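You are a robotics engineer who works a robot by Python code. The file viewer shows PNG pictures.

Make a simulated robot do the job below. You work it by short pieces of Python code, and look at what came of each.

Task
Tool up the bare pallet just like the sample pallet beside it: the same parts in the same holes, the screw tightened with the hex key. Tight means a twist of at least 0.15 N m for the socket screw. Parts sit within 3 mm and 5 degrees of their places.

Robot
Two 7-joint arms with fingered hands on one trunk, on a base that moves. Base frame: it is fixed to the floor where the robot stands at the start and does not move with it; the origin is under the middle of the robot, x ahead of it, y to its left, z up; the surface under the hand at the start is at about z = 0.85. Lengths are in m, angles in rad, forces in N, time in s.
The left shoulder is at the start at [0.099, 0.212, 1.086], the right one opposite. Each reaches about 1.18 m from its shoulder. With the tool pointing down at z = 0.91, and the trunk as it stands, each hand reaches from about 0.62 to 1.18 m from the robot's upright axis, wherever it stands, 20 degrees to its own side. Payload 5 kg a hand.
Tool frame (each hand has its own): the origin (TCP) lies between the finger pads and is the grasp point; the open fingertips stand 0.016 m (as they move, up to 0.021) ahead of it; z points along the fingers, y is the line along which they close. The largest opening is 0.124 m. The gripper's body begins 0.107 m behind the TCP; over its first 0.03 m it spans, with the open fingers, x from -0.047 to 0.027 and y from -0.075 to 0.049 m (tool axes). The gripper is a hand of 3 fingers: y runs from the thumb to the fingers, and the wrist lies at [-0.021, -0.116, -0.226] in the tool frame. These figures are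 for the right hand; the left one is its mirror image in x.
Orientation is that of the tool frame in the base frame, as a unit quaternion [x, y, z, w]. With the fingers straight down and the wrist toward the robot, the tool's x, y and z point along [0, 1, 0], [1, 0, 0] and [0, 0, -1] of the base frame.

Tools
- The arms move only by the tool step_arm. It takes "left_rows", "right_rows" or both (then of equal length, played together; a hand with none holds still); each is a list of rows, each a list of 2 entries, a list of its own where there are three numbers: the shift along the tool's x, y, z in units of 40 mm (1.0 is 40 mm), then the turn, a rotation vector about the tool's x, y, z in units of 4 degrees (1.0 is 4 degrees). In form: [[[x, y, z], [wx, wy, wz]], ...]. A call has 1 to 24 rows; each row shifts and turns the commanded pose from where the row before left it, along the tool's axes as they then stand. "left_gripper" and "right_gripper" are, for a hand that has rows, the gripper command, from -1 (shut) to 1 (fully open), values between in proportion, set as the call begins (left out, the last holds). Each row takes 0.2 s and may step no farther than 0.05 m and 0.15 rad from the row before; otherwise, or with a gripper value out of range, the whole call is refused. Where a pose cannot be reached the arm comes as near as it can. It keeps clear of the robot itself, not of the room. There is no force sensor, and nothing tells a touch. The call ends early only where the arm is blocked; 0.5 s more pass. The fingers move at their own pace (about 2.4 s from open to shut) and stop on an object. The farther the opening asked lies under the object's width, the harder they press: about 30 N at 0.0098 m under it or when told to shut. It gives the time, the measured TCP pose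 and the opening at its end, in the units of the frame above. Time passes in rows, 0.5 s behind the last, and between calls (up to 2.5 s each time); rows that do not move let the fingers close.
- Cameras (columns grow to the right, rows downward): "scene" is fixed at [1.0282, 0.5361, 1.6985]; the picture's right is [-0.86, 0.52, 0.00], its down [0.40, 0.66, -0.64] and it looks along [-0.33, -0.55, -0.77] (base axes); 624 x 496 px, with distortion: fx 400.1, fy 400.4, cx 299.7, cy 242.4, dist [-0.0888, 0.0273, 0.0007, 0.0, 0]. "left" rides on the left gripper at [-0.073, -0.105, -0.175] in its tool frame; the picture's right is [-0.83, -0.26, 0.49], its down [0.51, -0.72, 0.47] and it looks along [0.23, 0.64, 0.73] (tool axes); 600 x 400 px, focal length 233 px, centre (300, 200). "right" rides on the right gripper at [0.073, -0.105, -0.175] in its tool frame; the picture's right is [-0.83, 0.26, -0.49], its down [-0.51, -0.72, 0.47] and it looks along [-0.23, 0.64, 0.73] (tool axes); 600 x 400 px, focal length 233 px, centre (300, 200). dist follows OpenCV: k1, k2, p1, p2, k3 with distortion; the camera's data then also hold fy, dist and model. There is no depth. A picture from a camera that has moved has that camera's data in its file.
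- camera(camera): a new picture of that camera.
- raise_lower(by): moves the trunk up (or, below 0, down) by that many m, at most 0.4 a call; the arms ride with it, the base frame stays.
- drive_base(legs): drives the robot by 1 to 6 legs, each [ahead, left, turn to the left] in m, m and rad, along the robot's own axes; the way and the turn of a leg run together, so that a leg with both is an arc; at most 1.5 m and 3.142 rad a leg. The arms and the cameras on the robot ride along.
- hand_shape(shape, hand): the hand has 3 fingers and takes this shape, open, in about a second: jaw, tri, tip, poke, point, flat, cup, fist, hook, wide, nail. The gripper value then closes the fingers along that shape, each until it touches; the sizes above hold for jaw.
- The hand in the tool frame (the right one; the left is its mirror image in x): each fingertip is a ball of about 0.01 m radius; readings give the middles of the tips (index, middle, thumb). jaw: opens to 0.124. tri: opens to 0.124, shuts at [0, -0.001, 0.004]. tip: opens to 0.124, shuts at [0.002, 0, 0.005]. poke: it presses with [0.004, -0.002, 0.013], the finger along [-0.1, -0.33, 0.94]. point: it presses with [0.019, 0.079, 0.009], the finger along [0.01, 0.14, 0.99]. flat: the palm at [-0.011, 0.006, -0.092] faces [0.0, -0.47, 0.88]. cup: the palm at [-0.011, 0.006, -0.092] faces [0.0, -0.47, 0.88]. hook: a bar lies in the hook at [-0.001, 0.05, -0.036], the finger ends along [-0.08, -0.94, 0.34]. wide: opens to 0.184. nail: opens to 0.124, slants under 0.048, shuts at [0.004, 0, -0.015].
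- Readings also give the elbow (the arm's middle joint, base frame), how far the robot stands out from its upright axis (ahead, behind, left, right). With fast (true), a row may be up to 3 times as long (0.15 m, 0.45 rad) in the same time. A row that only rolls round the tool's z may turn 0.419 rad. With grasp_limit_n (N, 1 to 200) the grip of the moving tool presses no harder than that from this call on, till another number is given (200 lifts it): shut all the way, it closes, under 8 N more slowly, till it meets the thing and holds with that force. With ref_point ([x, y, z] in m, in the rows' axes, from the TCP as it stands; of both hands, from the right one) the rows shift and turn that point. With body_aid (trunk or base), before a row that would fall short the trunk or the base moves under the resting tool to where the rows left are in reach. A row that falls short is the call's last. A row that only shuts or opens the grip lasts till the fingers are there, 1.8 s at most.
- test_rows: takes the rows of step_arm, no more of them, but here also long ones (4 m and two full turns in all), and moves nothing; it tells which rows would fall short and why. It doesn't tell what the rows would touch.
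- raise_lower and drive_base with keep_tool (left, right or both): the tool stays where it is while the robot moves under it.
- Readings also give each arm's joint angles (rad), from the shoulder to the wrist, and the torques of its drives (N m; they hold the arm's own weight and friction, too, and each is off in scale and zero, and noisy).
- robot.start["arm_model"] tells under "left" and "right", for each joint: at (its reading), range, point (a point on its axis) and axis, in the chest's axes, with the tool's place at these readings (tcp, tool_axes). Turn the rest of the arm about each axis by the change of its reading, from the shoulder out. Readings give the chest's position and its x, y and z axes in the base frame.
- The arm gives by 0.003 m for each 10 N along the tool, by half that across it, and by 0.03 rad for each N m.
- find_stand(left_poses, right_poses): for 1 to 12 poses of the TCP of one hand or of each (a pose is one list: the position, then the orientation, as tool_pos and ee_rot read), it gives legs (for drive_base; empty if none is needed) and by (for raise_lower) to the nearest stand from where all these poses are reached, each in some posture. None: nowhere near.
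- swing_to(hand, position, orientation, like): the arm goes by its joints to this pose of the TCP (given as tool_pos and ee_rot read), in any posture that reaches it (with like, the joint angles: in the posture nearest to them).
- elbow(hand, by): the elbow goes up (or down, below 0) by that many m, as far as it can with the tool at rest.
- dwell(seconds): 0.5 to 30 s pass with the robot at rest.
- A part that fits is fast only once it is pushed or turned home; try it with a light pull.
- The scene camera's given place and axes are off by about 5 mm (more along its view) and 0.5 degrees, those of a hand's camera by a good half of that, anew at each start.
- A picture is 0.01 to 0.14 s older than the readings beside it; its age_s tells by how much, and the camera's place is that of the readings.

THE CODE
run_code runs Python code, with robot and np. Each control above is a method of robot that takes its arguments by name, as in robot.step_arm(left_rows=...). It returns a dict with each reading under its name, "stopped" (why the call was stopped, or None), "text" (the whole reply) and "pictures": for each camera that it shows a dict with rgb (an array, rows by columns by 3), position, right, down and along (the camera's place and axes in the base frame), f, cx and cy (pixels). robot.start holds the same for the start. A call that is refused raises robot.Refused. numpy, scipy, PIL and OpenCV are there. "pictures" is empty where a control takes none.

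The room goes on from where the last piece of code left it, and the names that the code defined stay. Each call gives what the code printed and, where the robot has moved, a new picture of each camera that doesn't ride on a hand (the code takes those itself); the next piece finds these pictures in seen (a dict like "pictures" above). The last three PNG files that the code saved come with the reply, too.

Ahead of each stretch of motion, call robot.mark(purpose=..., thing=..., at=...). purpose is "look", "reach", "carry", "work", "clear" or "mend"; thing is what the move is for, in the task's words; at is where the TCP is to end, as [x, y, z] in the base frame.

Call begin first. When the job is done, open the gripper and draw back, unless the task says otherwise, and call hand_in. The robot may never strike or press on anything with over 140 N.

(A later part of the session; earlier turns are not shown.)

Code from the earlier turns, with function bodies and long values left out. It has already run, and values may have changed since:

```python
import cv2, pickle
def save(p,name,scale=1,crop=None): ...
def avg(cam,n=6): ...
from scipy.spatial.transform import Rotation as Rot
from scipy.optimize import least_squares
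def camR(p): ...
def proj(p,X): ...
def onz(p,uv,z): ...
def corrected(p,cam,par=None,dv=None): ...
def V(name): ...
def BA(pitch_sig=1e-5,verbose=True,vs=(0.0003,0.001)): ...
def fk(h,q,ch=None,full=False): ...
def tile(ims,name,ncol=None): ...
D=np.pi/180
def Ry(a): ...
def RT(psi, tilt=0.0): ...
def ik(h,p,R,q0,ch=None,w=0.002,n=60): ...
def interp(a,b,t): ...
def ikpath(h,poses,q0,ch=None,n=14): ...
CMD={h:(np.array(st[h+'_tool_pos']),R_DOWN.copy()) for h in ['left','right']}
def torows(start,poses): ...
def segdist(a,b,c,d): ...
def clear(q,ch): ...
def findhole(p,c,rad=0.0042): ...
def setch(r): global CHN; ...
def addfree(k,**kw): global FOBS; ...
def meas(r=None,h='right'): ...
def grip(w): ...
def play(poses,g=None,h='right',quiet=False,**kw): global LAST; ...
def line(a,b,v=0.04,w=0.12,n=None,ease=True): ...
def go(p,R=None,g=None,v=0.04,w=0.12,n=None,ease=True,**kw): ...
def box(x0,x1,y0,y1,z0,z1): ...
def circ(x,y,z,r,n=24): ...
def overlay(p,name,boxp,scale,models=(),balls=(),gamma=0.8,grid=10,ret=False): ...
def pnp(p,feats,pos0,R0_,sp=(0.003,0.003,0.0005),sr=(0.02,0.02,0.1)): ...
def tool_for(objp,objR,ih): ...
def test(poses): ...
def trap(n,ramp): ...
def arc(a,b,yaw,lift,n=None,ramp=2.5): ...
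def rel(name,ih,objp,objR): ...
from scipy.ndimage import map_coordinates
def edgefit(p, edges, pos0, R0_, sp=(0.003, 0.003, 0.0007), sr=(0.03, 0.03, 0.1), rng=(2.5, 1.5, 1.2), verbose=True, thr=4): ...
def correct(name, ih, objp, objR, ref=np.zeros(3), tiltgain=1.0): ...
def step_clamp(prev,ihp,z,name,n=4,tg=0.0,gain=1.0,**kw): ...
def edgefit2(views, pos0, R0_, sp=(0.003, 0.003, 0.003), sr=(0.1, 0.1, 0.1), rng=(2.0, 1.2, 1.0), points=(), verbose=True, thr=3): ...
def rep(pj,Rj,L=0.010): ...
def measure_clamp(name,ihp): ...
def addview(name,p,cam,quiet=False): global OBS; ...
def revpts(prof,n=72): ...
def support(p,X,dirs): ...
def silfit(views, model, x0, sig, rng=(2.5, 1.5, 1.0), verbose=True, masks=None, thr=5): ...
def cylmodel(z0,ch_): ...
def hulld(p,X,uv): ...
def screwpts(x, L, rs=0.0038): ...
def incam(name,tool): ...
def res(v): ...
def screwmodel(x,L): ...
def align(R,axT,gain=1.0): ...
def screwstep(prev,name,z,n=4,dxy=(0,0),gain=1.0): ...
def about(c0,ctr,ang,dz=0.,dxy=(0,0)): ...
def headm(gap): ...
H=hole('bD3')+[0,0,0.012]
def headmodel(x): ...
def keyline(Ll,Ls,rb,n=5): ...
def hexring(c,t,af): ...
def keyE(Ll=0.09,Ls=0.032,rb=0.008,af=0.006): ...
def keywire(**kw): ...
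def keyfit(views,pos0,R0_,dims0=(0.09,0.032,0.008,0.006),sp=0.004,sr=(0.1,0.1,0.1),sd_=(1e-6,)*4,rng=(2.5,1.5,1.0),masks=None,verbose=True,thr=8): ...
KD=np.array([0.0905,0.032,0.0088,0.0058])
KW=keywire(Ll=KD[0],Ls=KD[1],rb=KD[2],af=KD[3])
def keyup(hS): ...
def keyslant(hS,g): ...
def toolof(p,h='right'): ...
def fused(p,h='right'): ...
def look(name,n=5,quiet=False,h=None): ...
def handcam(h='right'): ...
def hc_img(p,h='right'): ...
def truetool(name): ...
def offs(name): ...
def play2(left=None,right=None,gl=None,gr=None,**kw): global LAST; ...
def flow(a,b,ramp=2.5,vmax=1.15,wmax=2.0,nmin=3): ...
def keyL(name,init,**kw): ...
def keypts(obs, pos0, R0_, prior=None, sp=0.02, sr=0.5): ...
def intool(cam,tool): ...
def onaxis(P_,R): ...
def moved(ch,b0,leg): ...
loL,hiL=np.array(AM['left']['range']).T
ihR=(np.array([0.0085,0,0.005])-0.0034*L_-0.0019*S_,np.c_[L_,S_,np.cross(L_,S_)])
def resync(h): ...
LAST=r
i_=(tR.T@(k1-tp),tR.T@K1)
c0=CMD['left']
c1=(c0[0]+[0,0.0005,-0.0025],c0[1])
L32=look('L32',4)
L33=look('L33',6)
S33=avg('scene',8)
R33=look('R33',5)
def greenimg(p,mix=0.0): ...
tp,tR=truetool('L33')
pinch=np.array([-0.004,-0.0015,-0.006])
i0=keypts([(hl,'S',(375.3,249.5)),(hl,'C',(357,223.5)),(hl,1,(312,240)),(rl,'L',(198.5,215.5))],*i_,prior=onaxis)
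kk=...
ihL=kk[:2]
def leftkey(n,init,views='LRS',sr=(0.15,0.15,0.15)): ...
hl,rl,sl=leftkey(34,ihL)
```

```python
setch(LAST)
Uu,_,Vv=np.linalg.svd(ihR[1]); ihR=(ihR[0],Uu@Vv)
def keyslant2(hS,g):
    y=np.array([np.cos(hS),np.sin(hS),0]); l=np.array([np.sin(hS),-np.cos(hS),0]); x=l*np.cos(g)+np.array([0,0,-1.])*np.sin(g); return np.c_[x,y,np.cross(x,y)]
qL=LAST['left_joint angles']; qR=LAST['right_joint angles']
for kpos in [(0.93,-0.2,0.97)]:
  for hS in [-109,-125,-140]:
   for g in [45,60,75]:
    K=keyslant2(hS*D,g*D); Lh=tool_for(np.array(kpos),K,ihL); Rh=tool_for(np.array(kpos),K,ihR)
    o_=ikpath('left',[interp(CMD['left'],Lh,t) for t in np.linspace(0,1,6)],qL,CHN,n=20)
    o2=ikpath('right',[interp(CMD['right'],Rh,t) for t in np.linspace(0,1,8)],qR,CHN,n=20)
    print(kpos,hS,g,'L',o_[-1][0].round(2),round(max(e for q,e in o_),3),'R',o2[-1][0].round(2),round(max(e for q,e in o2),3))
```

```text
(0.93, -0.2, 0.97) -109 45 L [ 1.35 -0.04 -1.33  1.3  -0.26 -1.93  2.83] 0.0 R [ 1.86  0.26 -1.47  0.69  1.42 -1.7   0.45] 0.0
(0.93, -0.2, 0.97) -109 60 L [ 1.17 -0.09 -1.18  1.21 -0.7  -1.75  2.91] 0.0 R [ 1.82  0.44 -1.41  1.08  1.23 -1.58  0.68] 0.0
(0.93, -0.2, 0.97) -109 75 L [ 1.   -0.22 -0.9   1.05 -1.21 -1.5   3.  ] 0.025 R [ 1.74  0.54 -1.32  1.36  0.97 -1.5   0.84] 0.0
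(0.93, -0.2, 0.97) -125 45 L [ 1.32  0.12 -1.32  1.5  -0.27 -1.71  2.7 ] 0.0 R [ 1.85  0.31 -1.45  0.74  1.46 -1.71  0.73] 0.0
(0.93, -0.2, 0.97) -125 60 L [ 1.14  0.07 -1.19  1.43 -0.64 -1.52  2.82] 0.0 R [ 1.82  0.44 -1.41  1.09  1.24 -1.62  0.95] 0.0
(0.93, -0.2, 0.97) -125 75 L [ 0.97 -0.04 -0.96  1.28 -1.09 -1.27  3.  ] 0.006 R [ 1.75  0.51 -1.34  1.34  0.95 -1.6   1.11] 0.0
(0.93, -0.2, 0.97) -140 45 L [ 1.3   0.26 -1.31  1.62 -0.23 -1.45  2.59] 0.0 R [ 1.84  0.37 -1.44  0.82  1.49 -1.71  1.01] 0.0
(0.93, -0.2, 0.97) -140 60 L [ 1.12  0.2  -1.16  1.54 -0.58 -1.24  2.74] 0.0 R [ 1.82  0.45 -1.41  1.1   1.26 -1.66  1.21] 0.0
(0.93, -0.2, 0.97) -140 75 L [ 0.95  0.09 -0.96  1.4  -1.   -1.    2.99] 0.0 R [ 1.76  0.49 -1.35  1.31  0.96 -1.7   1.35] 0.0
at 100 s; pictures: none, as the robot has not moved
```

```python
K=keyslant2(-140*D,52*D); kpos=np.array([0.905,-0.20,0.965])
Lh=tool_for(kpos,K,ihL); Rh=tool_for(kpos,K,ihR); Rpre=(Rh[0]-K[:,0]*0.05,Rh[1])
pr=flow(CMD['right'],Rpre,ramp=3); n=max(len(pr),21); t=np.arange(1,n+1)/n; s_=3*t*t-2*t**3
pr=[interp(CMD['right'],Rpre,v) for v in trap(n,3)]; pl=[interp(CMD['left'],Lh,v) for v in s_]
print(n,[round(float((p_+R_@(ihL[0]+ihL[1][:,0]*0.09))[2]),3) for p_,R_ in pl[::3]])
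t_=robot.test_rows(left_rows=torows(CMD['left'],pl+[Lh]),right_rows=torows(CMD['right'],pr+[Rh])); print(t_['text'])
if 'every row' in t_['text']:
    robot.mark(purpose='reach',thing='hex key',at=[float(x) for x in Rh[0]])
    r=robot.hand_shape(shape='jaw',hand='right')
    r=play2(left=pl,right=pr,gr=grip(0.024))
    L35=look('L35',6); R35=look('R35',6); S35=avg('scene',8); BA(vs=(0.0008,0.002),verbose=False); offs('L35'); offs('R35')
    tp,tR=truetool('L35'); kw=(tp+tR@ihL[0],tR@ihL[1])
    tile([overlay(V('L35'),'',(270,175,420,290),6,[(KW,*kw)],gamma=0.7,ret=True),overlay(V('R35'),'',(225,205,345,320),6,[(KW,*kw)],gamma=0.6,ret=True)],'a.png')
    save(L35,'l.png',1.5); save(R35,'r.png',1.5)
```

```text
21 [0.886, 0.887, 0.889, 0.89, 0.891, 0.893, 0.894]
every row is in reach
left fingertips at the last pose, as now bent (base frame): [[0.886, -0.164, 0.925], [0.836, -0.13, 0.931], [0.869, -0.175, 0.922]]
right fingertips at the last pose, as now bent (base frame): [[0.915, -0.209, 0.948], [0.898, -0.228, 0.95], [0.884, -0.191, 0.979]]
left t 105.8 pos [ 0.8871 -0.1769  0.9123] err mm [-0.2 -1.4  0.7] rot err [ 0.0019 -0.0019 -0.004 ] w 0.0
  q [1.326, 0.274, -1.431, 1.639, -0.307, -1.445, 2.796] tau [44.02, -0.89, 14.22, 7.51, -2.22, 0.01, 0.67] tips [[-0.007, 0.0086, -0.015], [0.0133, -0.0034, -0.0707], [-0.0025, -0.0117, -0.0169]]
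right t 105.8 pos [ 0.918  -0.2294  1.0063] err mm [-0.5  1.7 -0.3] rot err [-0.005  -0.0041  0.0071] w 0.0229
  q [1.997, 0.454, -1.707, 0.986, 1.625, -1.587, 1.098] tau [52.21, 0.55, 17.04, -0.9, -0.17, 0.12, -0.19] tips [[0.0076, 0.0216, 0.0053], [-0.0158, 0.0221, 0.0059], [-0.0003, -0.023, 0.0035]]
L35 4 sA3 sA4 sA5 sB3 r 0.0042
R35 8 bA1 bA2 bA3 bA4 bB1 bB2 bB3 tH1 r 0.0037
true-cmd mm [-0.26 -1.16  0.44] [ 0.0007 -0.0022 -0.0043] true [ 0.887  -0.1766  0.9121]
true-cmd mm [-0.57  0.91 -0.06] [-0.0051 -0.0036  0.0049] true [ 0.9179 -0.2302  1.0065]
at 106 s; pictures: scene, a.png, l.png, r.png
```

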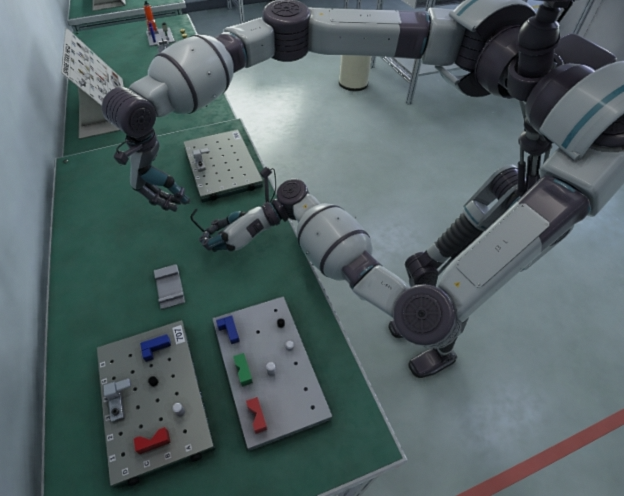

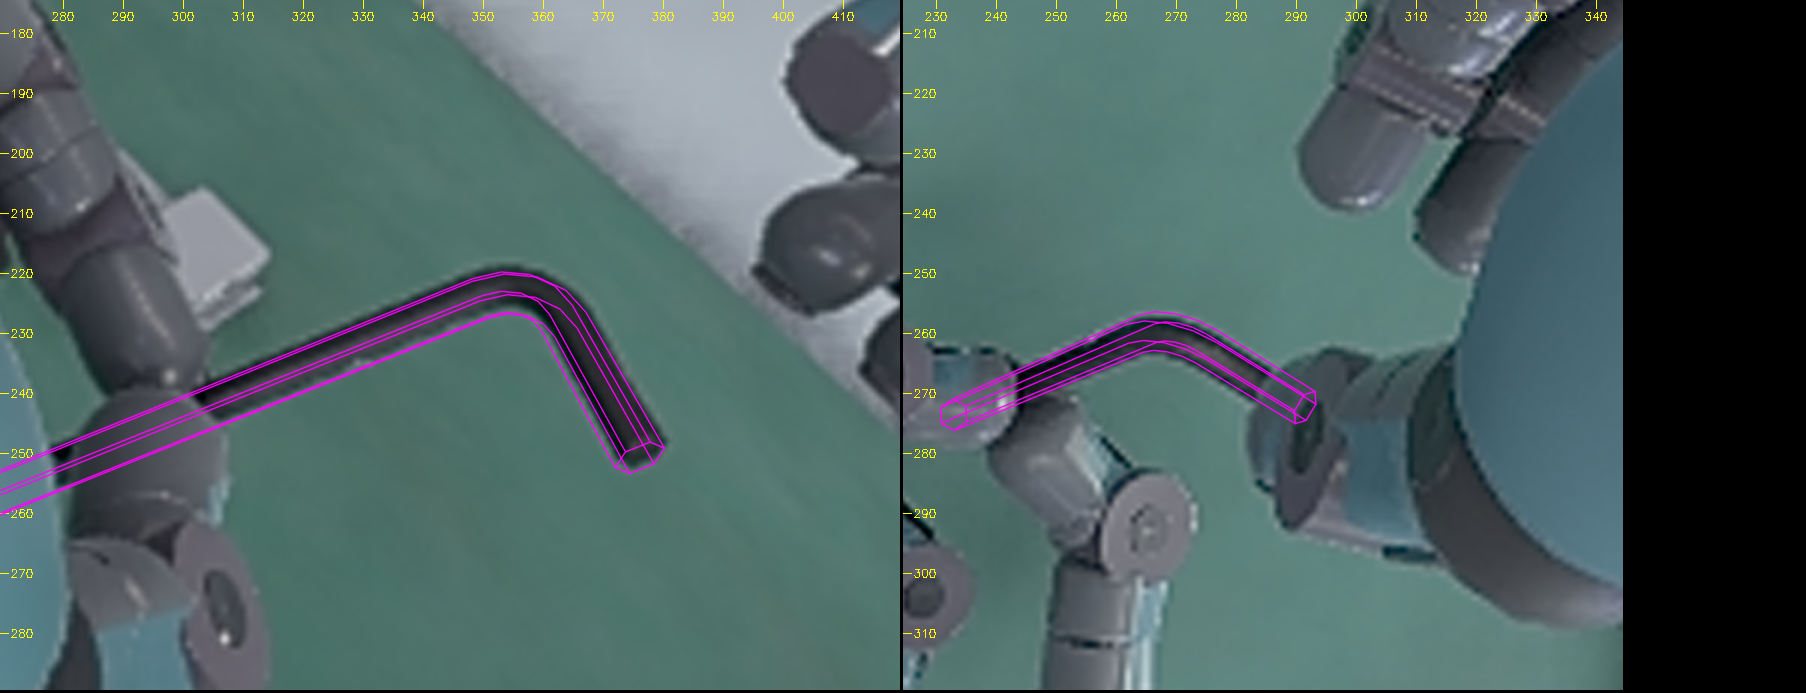

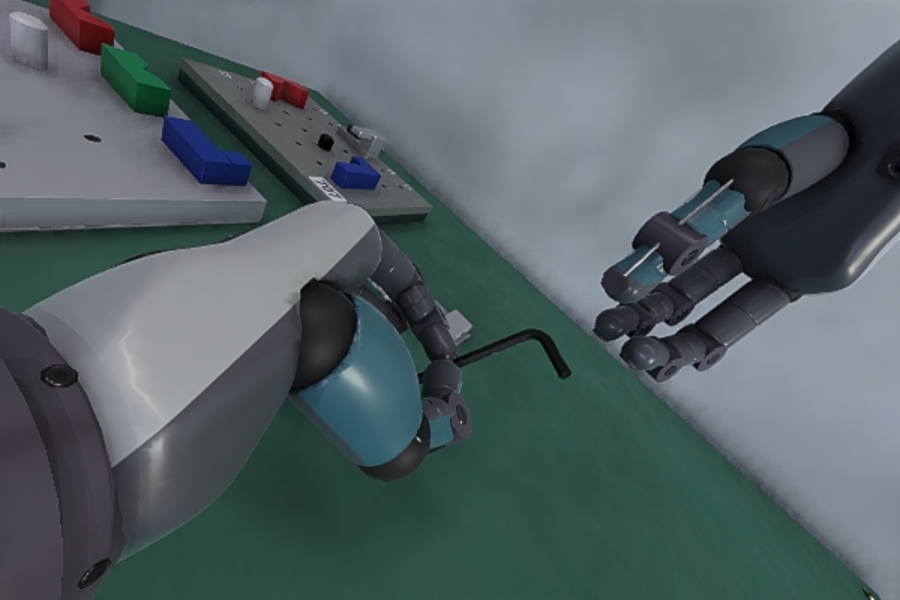

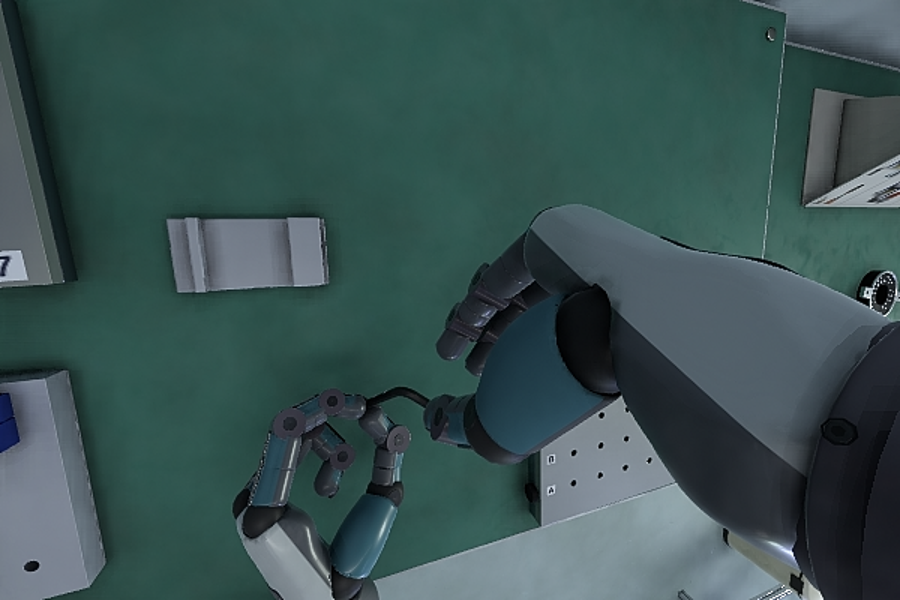

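```python
Sq=corrected(S35,'scene')
kw=keyfit([greenimg(V('L35')),greenimg(V('R35')),Sq],*kw,dims0=KD,sp=0.002,sr=(0.05,0.05,0.05),masks=[lambda q,c:q[:,0]>308,lambda q,c:(q[:,0]>247)&(q[:,0]<282),lambda q,c:c[:,0]<0.04])[:2]
tp,tR=truetool('L35'); ihL=(tR.T@(kw[0]-tp),tR.T@kw[1])
Rh=tool_for(kw[0],kw[1],ihR); tpR,tRR=truetool('R35'); o=tpR-CMD['right'][0]
cR=(Rh[0]-0.5*o,Rh[1])
r=play2(right=line(CMD['right'],cR,n=7),gr=grip(0.018))
R36=look('R36',6); L36=fused(avg('left',6),'left'); S36=avg('scene',8); BA(vs=(0.0008,0.002),verbose=False); offs('R36')
tpR,tRR=truetool('R36'); balls=[(tpR+tRR@np.array(t),0.0095) for t in LAST['right_fingertips']]
ql=dict(V('L35')); ql['rgb']=L36['rgb']
print('tips in key frame',[(kw[1].T@(b_[0]-kw[0])*1000).round(1) for b_ in balls])
tile([overlay(ql,'',(325,180,420,275),8,[(KW,*kw)],balls=balls,gamma=0.6,ret=True),overlay(V('R36'),'',(255,205,345,300),8,[(KW,*kw)],balls=balls,gamma=0.6,ret=True)],'a.png')
overlay(corrected(S36,'scene'),'b.png',(165,185,225,250),12,[(KW,*kw)],balls=balls,gamma=0.6)
```

```text
d mm [-0.68 -0.36  1.05] deg [0.06 0.38 0.01] dims [90.5 32.   8.8  5.8] sd [0.16 0.16 0.18] [0.82 0.43 0.35] [(81, 0.32), (58, 0.3), (71, 0.41)]
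right t 107.6 pos [ 0.8969 -0.2075  0.9682] err mm [-1.6  1.1 -0.6] rot err [-0.      0.0039  0.0058] w 0.0175
  q [1.965, 0.482, -1.726, 1.096, 1.614, -1.539, 1.19] tau [50.09, -0.31, 18.27, -0.94, -0.11, 0.13, -0.19] tips [[0.0081, 0.0182, 0.004], [-0.0159, 0.0174, 0.0046], [-0.0002, -0.0205, 0.0039]]
R36 5 bA1 bA2 bB1 bC1 tH1 r 0.0037
true-cmd mm [-0.45  1.17 -0.11] [0.0003 0.0028 0.0017] true [ 0.898  -0.2074  0.9687]
tips in key frame [array([  2.9,   1.8, -17.7]), array([  0.1,  25.7, -16.9]), array([ 1.5, 10. , 21. ])]
at 108 s; pictures: scene, a.png, b.png
```

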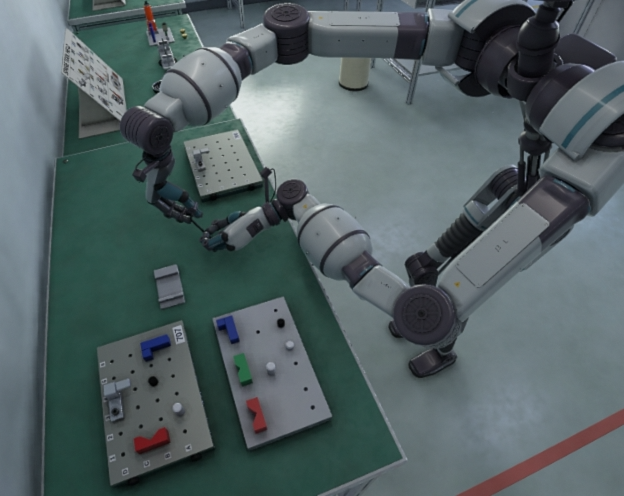

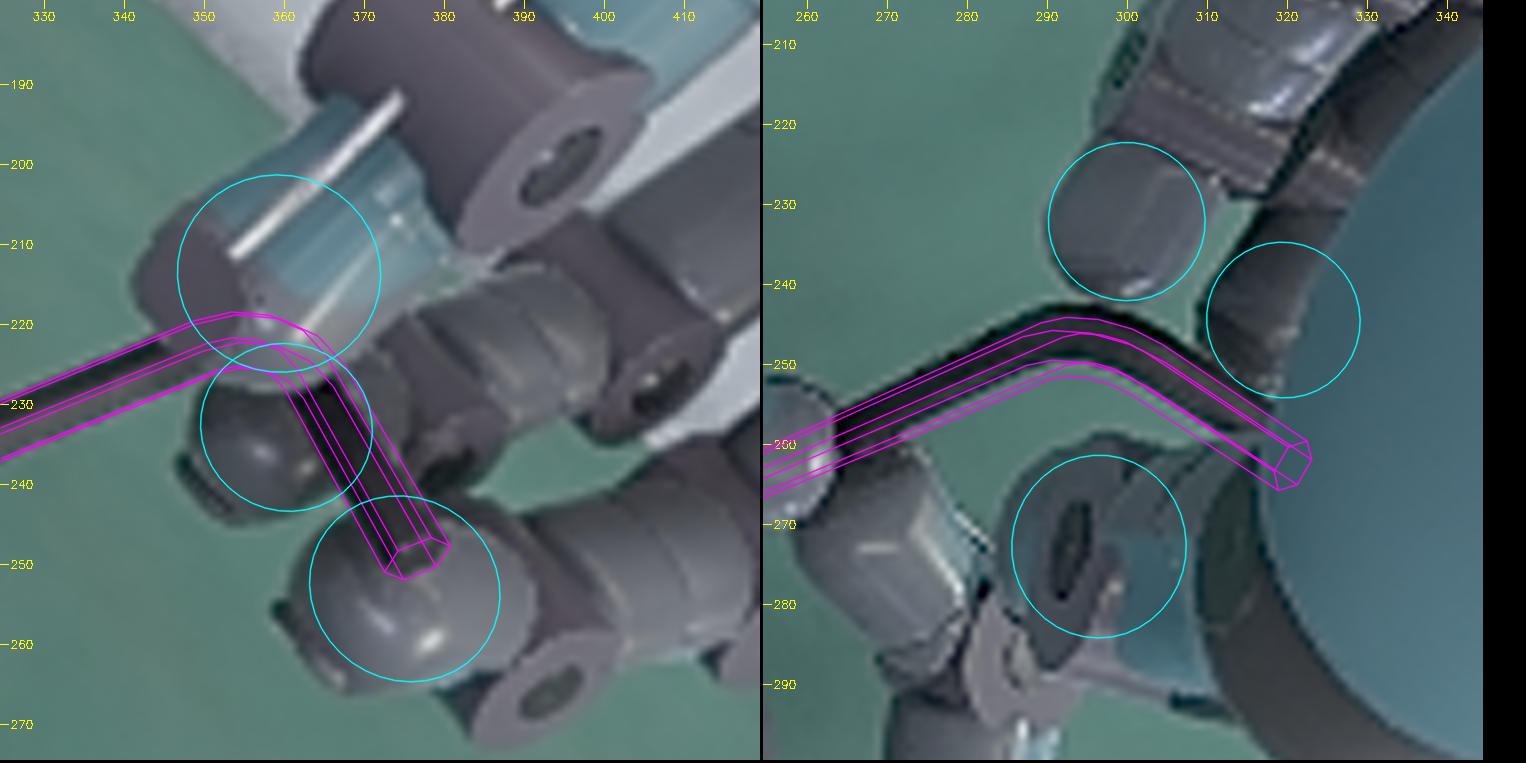

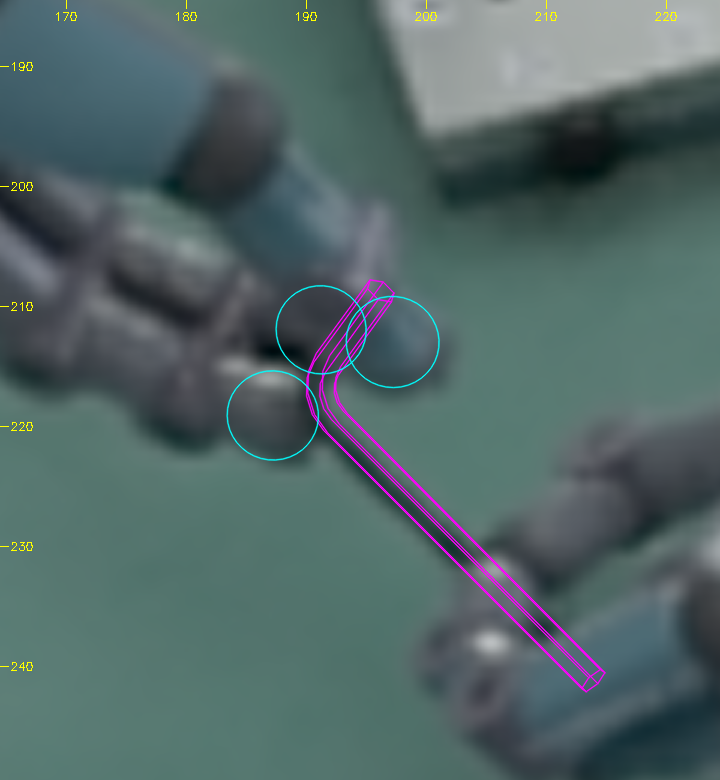

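```python
def jac(p,X,Rk): return np.array([(proj(p,X+Rk[:,i]*0.001)[0]-proj(p,X)[0]) for i in range(3)]).T
def ballfit(p,X,angs,r0=0.0098):
    # fit the image shift of a ball's outline over the given angles (deg, image axes)
    c=proj(p,X)[0]; dd=X-p['position']; dd/=np.linalg.norm(dd); e1=np.cross(dd,[0.3,0.2,1]); e1/=np.linalg.norm(e1); e2=np.cross(dd,e1)
    t=np.linspace(0,2*np.pi,200)[:,None]; u=proj(p,X+r0*(np.cos(t)*e1+np.sin(t)*e2))
    A=np.asarray(p['rgb'],float); nn=np.c_[np.cos(np.array(angs)*D),np.sin(np.array(angs)*D)]; q=u[(u@nn.T).argmax(0)]
    o_=np.arange(-3.5,3.51,0.1); Q=q[:,None]+o_[None,:,None]*nn[:,None]
    prof=np.stack([map_coordinates(A[...,c_],[Q[...,1],Q[...,0]],order=3) for c_ in range(3)],-1); g=np.linalg.norm(prof[:,10:]-prof[:,:-10],axis=2); e=o_[5:-5][g.argmax(1)]
    s_=least_squares(lambda x:np.r_[nn@x[:2]+x[2]-e,x[2]/0.4*0.5],np.zeros(3),loss='soft_l1',f_scale=0.3); return s_.x
qr=V('R36')
kL=keyfit([ql],*kw,dims0=KD,sp=0.002,sr=(1e-4,)*3,masks=[lambda q,c:(q[:,0]>308)&((q[:,0]<342)|(q[:,1]>229))])[:2]
kR=keyfit([greenimg(qr)],*kw,dims0=KD,sp=0.002,sr=(1e-4,)*3,masks=[lambda q,c:(q[:,0]>268)&(q[:,0]<308)])[:2]
c_=kw[0]+kw[1]@[0.003,0.01,0]; dkL=proj(ql,c_+kL[0]-kw[0])[0]-proj(ql,c_)[0]; dkR=proj(qr,c_+kR[0]-kw[0])[0]-proj(qr,c_)[0]
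bR=ballfit(qr,balls[0][0],range(20,220,6)); bLm=ballfit(ql,balls[1][0],list(range(185,265,5))+list(range(70,100,5))); bLt=ballfit(ql,balls[2][0],range(30,110,5))
print(dkL,dkR,bR,bLm,bLt)
J=np.vstack([jac(ql,balls[1][0],kw[1]),jac(qr,balls[0][0],kw[1])]); dl=np.linalg.lstsq(J,np.r_[bLm[:2]-dkL,bR[:2]-dkR],rcond=None); print('pads minus model, key frame mm',dl[0],dl[1])
```

```text
d mm [-0.11 -1.82 -2.56] deg [0. 0. 0.] dims [90.5 32.   8.8  5.8] sd [0.25 0.82 1.19] [0.01 0.01 0.01] [(62, 0.36)]
 d mm [ 0.76  0.11 -2.33] deg [ 0. -0.  0.] dims [90.5 32.   8.8  5.8] sd [1.76 0.97 1.11] [0.01 0.01 0.01] [(56, 0.33)]
[-0.3573 -0.0322] [ 0.2257 -1.8939] [0.9215 0.5088 0.8852] [-2.4828  1.8631 -0.4995] [-0.303   1.8793  0.167 ]
pads minus model, key frame mm [2.1316 1.8187 0.9511] [1.2514]
at 108 s; pictures: none, as the robot has not moved
```

```python
c1=(CMD['right'][0]+kw[1]@[-0.0018,-0.001,-0.0018],CMD['right'][1])
r=play2(right=[c1]*4,gr=grip(0.001),grasp_limit_n=200)
R37=look('R37',6); L37=fused(avg('left',6),'left'); S37=avg('scene',8); offs('R37')
tpR,tRR=truetool('R37'); balls=[(tpR+tRR@np.array(t),0.0095) for t in LAST['right_fingertips']]
ql=dict(V('L35')); ql['rgb']=L37['rgb']
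print('tips in key frame',[(kw[1].T@(b_[0]-kw[0])*1000).round(1) for b_ in balls], LAST['left_fingertips'])
tile([overlay(ql,'',(325,180,420,275),8,[],balls=[],gamma=0.6,ret=True),overlay(V('R37'),'',(255,205,345,300),8,[(KW,*kw)],balls=balls,gamma=0.6,ret=True)],'a.png')
overlay(corrected(S37,'scene'),'b.png',(165,185,225,250),12,[(KW,*kw)],balls=balls,gamma=0.6)
```

```text
right t 108.9 pos [ 0.8995 -0.2084  0.9679] err mm [-1.4  1.5 -1.3] rot err [-0.      0.0039  0.0058] w 0.0015
  q [1.963, 0.478, -1.726, 1.086, 1.613, -1.538, 1.183] tau [52.15, 0.88, 18.48, -0.75, -0.14, 0.17, -0.11] tips [[0.0063, 0.0091, 0.004], [-0.015, 0.0088, 0.0055], [-0.0002, -0.0114, 0.0031]]
R37 4 bA1 bA2 bB1 bC1 r 0.0038
true-cmd mm [-0.54  0.83 -0.74] [-0.0008  0.0021  0.003 ] true [ 0.9003 -0.2091  0.9684]
tips in key frame [array([  1.2,   2.9, -11. ]), array([ -0.4,  24.2, -10.7]), array([-0.7,  9.2,  9.5])] [[-0.0058, 0.0095, -0.0141], [0.0133, -0.0034, -0.0707], [-0.0025, -0.0117, -0.0169]]
at 109 s; pictures: scene, a.png, b.png
```

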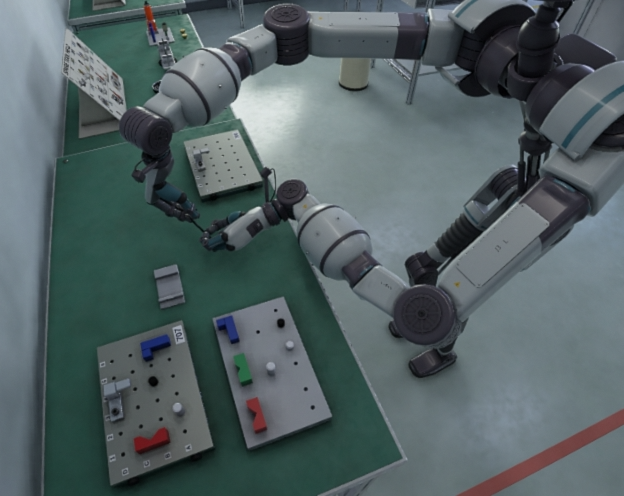

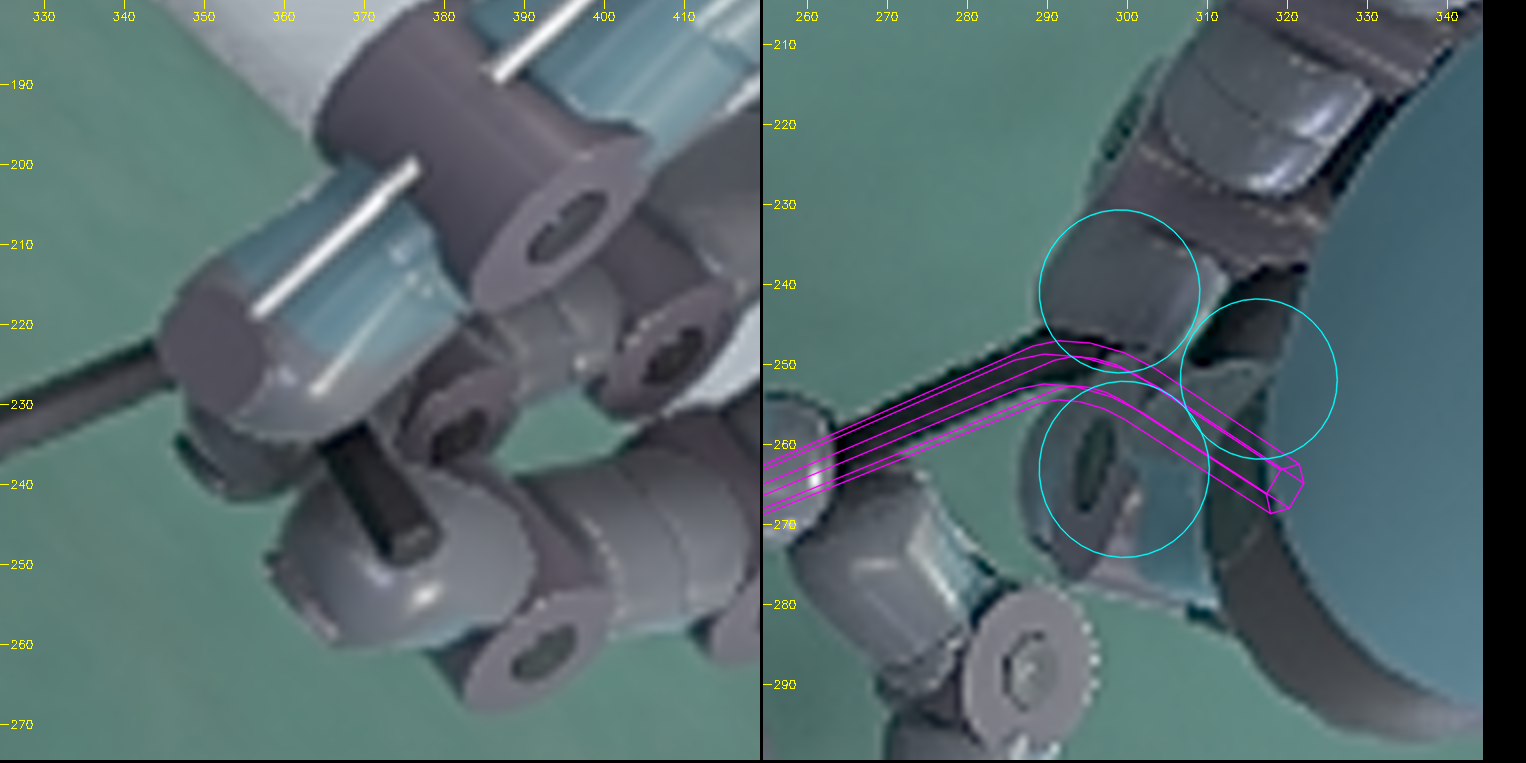

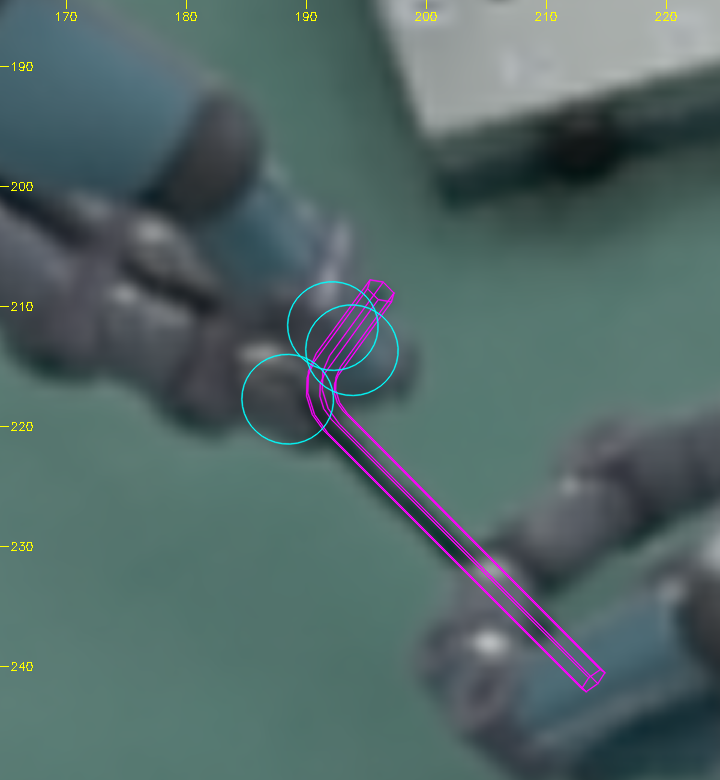

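```python
robot.mark(purpose='clear',thing='hex key',at=[float(x) for x in CMD['left'][0]])
r=play2(left=[CMD['left']]*6,gl=grip(0.012))
print(r['right_grip_width'],r['right_fingertips'])
R38=look('R38',6); L38=fused(avg('left',6),'left'); S38=avg('scene',8)
ql=dict(V('L35')); ql['rgb']=L38['rgb']
tile([overlay(ql,'',(275,180,420,285),6,[(KW,*kw)],gamma=0.6,ret=True),overlay(V('R38'),'',(235,205,345,300),7,[(KW,*kw)],gamma=0.6,ret=True)],'a.png')
overlay(corrected(S38,'scene'),'b.png',(165,185,225,250),12,[(KW,*kw)],gamma=0.6)
```

```text
left t 111.4 pos [ 0.8872 -0.1771  0.9124] err mm [-0.1 -1.6  0.8] rot err [ 0.001  -0.0026 -0.0072] w 0.0122
  q [1.326, 0.274, -1.431, 1.639, -0.307, -1.445, 2.798] tau [43.65, -1.29, 14.85, 7.42, -2.1, 0.06, 0.66] tips [[-0.0045, 0.0158, -0.0136], [0.0129, -0.0047, -0.0577], [-0.0022, -0.0172, -0.0159]]
0.0003 [[0.0088, 0.004, 0.0023], [-0.0171, 0.0053, 0.0038], [-0.0039, -0.0002, -0.0001]]
R38 4 bA1 bA2 bB1 bC1 r 0.0038
at 112 s; pictures: scene, a.png, b.png
```

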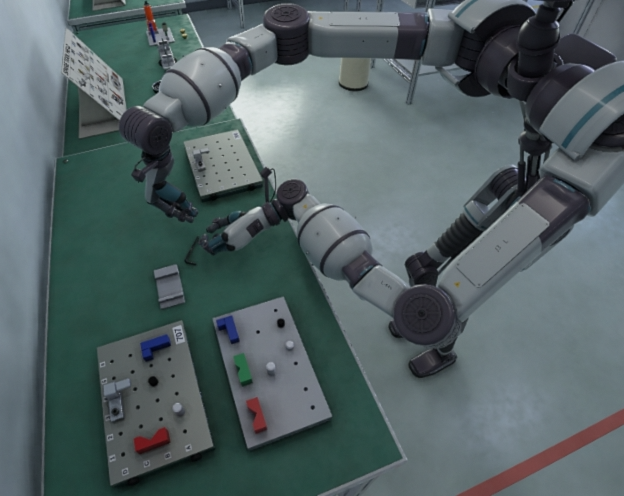

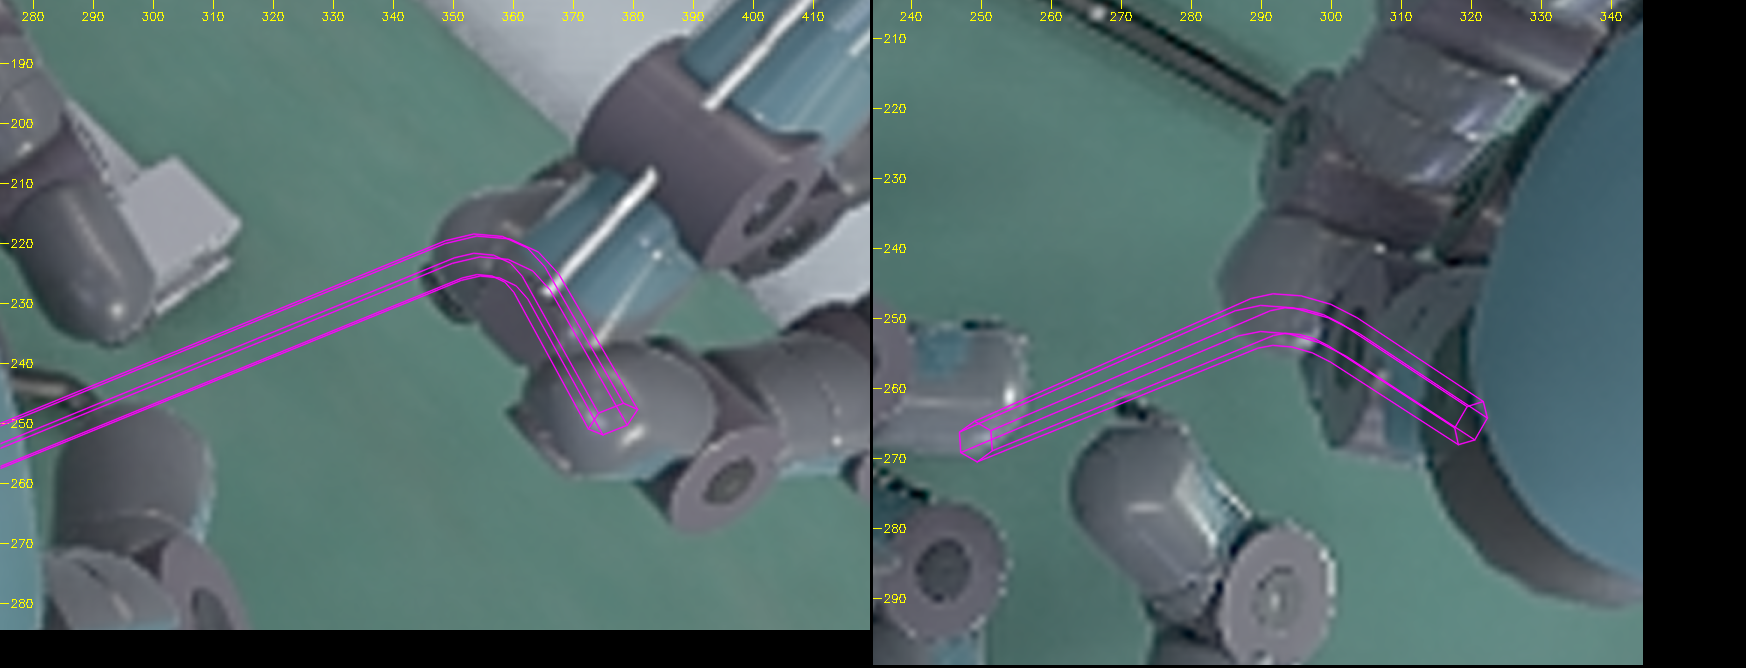

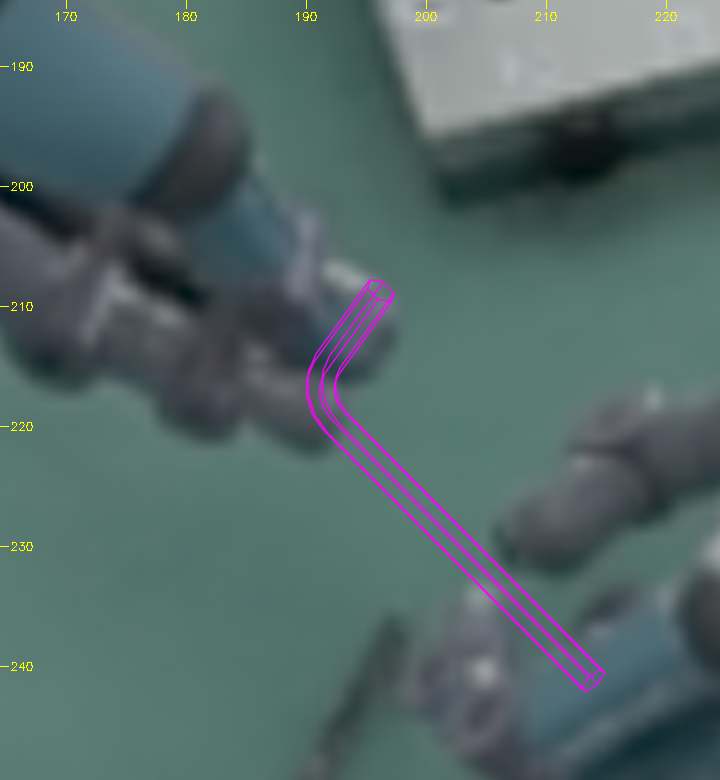

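```python
Sq=corrected(S38,'scene'); R38q=V('R38')
tile([overlay(Sq,'',(165,225,225,280),12,gamma=0.6,ret=True),overlay(R38q,'',(205,165,325,250),8,gamma=0.6,ret=True)],'a.png')
save(L38,'l.png',1.5)
```

```text
at 112 s; pictures: a.png, l.png
```

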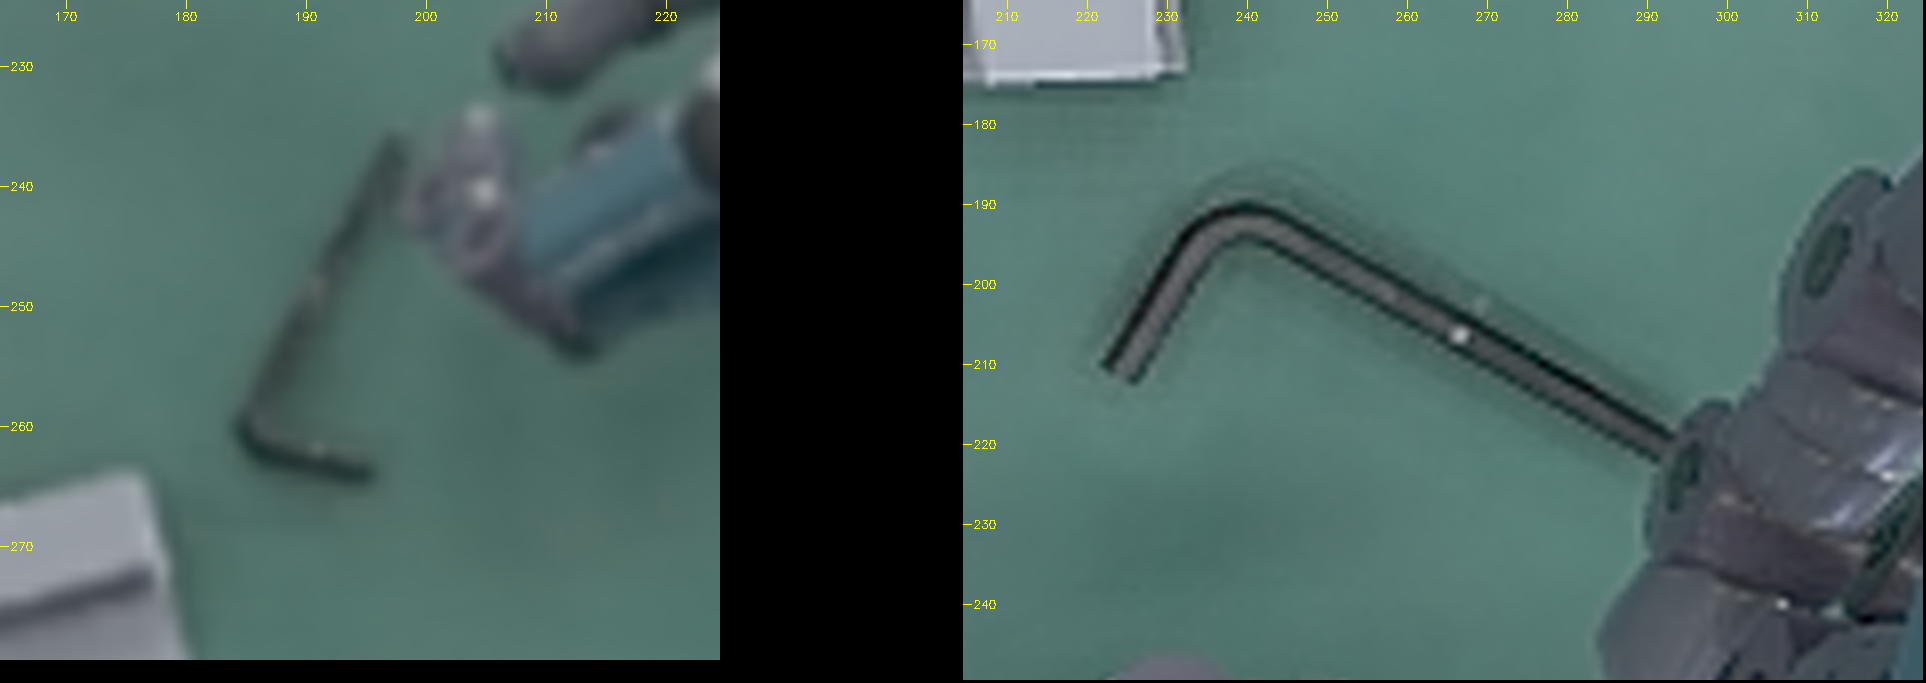

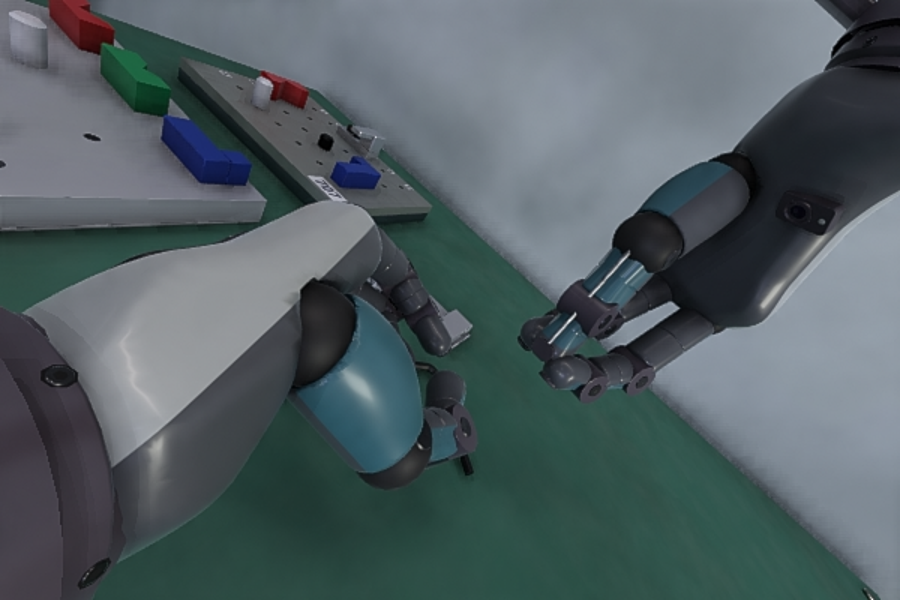

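```python
pc,ps,pl_=onz(R38q,[(238,189.3),(224.5,211),(290,219.5)],0.8516); print(pc,ps,pl_,onz(Sq,[(197.5,236)],0.8516))
x=pl_-pc; x/=np.linalg.norm(x); y=np.cross([0,0,1],x); sg=np.sign(y@(ps-pc)); y*=sg; K2=np.c_[x,y,np.cross(x,y)]
k2,K2,dd=keyfit([greenimg(R38q),Sq],pc,K2,dims0=KD,sp=0.002,sr=(0.003,0.003,0.05),sd_=(1e-6,0.002,0.002,0.0007),masks=[lambda q,c:q[:,0]<289,None])
h2=np.arctan2(K2[1,0],K2[0,0]); print(k2,h2/D,np.arctan2(K2[1,1],K2[0,1])/D,sg)
# right hand strokes with the short leg in the socket and the hand upright
dR=0.052; gN=np.array([0.004,-0.001,-0.0075])
ihS=(gN+np.array([dR,0,0]),np.c_[[-1,0,0],[0,0,1],[0,1,0.]])
sock=H+[0,0,0.008+0.002-0.004]
def strokepose(psi,ih,z=0):
    R=RT(psi); S_tip=ih[0]+ih[1][:,1]*KD[1]; return sock+[0,0,z]-R@S_tip,R
for sgn in [1,-1]:
    q=np.array([1.5,1.3,-1.2,1.6,1.3,-0.9,0.2])
    for psi in range(0,sgn*211,sgn*20):
        q,e=ik('right',*strokepose(psi*D,ihS),q,CHN,n=50); print(psi,q.round(2),round(e,4))
        if e>0.01: break
```

```text
[ 0.9577 -0.1716  0.8516] [ 0.9349 -0.1481  0.8516] [ 0.8984 -0.2296  0.8516] [[ 0.8933 -0.2371  0.8516]]
 d mm [-0.81  0.87  0.21] deg [ 0.03  0.05 -0.85] dims [90.5  32.21  8.99  5.5 ] sd [0.16 0.18 0.5 ] [0.18 0.19 0.21] [(119, 0.14), (96, 0.33)]
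[ 0.9577 -0.1704  0.8514] -134.77457977619602 135.22544419171032 -1.0
0 [ 1.45  1.18 -1.15  1.5   1.32 -0.84  0.1 ] 0.0
20 [ 1.42  1.08 -1.05  1.32  1.61 -0.95 -0.48] 0.0
40 [ 1.43  0.96 -0.94  1.13  1.73 -1.18 -0.94] 0.0
60 [ 1.5   0.83 -0.92  0.92  1.77 -1.42 -1.31] 0.0
80 [ 1.6   0.71 -1.01  0.72  1.8  -1.62 -1.66] 0.0
100 [ 1.69  0.61 -1.16  0.56  1.82 -1.79 -1.99] 0.0
120 [ 1.75  0.55 -1.34  0.52  1.85 -1.91 -2.29] 0.0
140 [ 1.8   0.55 -1.53  0.63  1.88 -1.97 -2.54] 0.0
160 [ 1.86  0.59 -1.7   0.81  1.86 -1.97 -2.76] 0.0
180 [ 1.92  0.64 -1.82  1.01  1.78 -1.95 -2.98] 0.0
200 [ 1.95  0.71 -1.85  1.22  1.62 -1.93 -3.  ] 0.061
0 [ 1.45  1.18 -1.15  1.5   1.32 -0.84  0.1 ] 0.0
-20 [ 1.41  1.21 -1.14  1.64  0.99 -0.94  0.67] 0.0
-40 [ 1.39  1.2  -1.13  1.73  0.78 -1.17  1.13] 0.0
-60 [ 1.42  1.15 -1.16  1.78  0.69 -1.44  1.49] 0.0
-80 [ 1.53  1.08 -1.28  1.76  0.73 -1.68  1.83] 0.0
-100 [ 1.7   0.99 -1.49  1.69  0.89 -1.84  2.2 ] 0.0
-120 [ 1.87  0.89 -1.72  1.56  1.16 -1.89  2.55] 0.0
-140 [ 1.98  0.78 -1.89  1.4   1.44 -1.88  2.84] 0.0
-160 [ 2.07  0.67 -2.08  1.21  1.76 -1.83  3.  ] 0.0192
at 112 s; pictures: none, as the robot has not moved
```

```python
def caps(h,q,ch):
    P_,R_,pts,ax=fk(h,q,ch,True); sx_=1 if h=='right' else -1; f=lambda v:P_+R_@(np.array(v)*[sx_,1,1])
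    return [(f([0,-0.035,-0.025]),f([0,0.04,-0.025]),0.025),(f([-0.003,0.035,-0.07]),f([-0.015,-0.06,-0.14]),0.04),(f([0,-0.05,-0.06]),f([0,-0.05,-0.12]),0.025),(f([0.073,-0.105,-0.175]),f([0,-0.1,-0.19]),0.025),
            (pts[5],f([-0.02,-0.08,-0.18]),0.06),(pts[5],pts[4],0.075),(pts[4],pts[3],0.055),(pts[3],pts[1],0.06)]
def armclear(qL_,qRs,ch):
    A=caps('left',qL_,ch); return min(segdist(a[0],a[1],b_[0],b_[1])-a[2]-b_[2] for qq in qRs for b_ in qq for a in A)
dR=0.045; ihS=(gN+np.array([dR,0,0]),np.c_[[-1,0,0],[0,0,1],[0,1,0.]])
qRs=[]
for sgn in [1,-1]:
    q=np.array([1.5,1.3,-1.2,1.6,1.3,-0.9,0.2])
    for psi in range(0,sgn*151,sgn*30):
        q,e=ik('right',*strokepose(psi*D,ihS),q,CHN,n=40); qRs.append(caps('right',q,CHN))
RRp=RT(h2+90*D,1.5*D); pRp=k2+K2[:,0]*dR-RRp@np.array([0.004,-0.0005,-0.0062])
for z in [0,0.08]:
    q,e=ik('right',pRp+[0,0,z],RRp,LAST['right_joint angles'],CHN,n=60); qRs.append(caps('right',q,CHN)); print(q,e)
maskL=np.zeros((400,600),np.uint8); cv2.fillPoly(maskL,[np.array([(0,190),(215,120),(265,130),(330,230),(330,320),(230,320),(100,400),(0,400)])],1)
rng_=np.random.default_rng(1); cands=[]; hcl=handcam('left'); tgt_=H+[0,0,0.02]
for it in range(4000):
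    R=RT(rng_.uniform(-80,40)*D,rng_.uniform(0,60)*D)@Ry(rng_.uniform(-30,50)*D); p_=np.array([rng_.uniform(0.5,0.78),rng_.uniform(-0.36,-0.1),rng_.uniform(0.9,1.0)])
    c=R.T@(tgt_-p_); cc=(c-hcl['position'])@camR(hcl)
    if cc[2]<0.1: continue
    u=proj(hcl,c)[0]
    if not(70<u[0]<530 and 50<u[1]<340) or maskL[int(u[1])-35:int(u[1])+35,int(u[0])-35:int(u[0])+35].any(): continue
    cp=p_+R@hcl['position']; v=tgt_-cp; el=np.arcsin(-v[2]/np.linalg.norm(v))
    if cp[2]<0.95 or el>30*D or (p_+R@[0.02,-0.116,-0.226])[2]<0.96: continue
    cands.append((233/cc[2]/1000,p_,R,u,el))
cands.sort(key=lambda c:-c[0]); print(len(cands)); good=[]
for c in cands[:150]:
    q,e=ikpath('left',[interp(CMD['left'],(c[1],c[2]),t) for t in np.linspace(0,1,3)],LAST['left_joint angles'],CHN,n=20)[-1]
    if e>1e-3 or np.minimum(q-loL,hiL-q).min()<0.1 or abs(q[5])<0.3: continue
    cl=armclear(q,qRs,CHN)
    if cl>0.045: good.append((c,q)); print(round(c[0],2),c[1],c[3].round(),round(c[4]/D),q.round(2),round(cl,3),round(Rot.from_matrix(c[2]@CMD['left'][1].T).magnitude()/D))
    if len(good)>7: break
```

```text
[ 1.7024  0.5586 -1.6259  1.4785  0.6707 -1.3712  1.6666] 3.8381832340962866e-16
[ 1.8255  0.5855 -1.6447  1.5465  0.7724 -1.4325  1.6487] 2.8331587442756825e-16
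1161
at 112 s; pictures: none, as the robot has not moved
```

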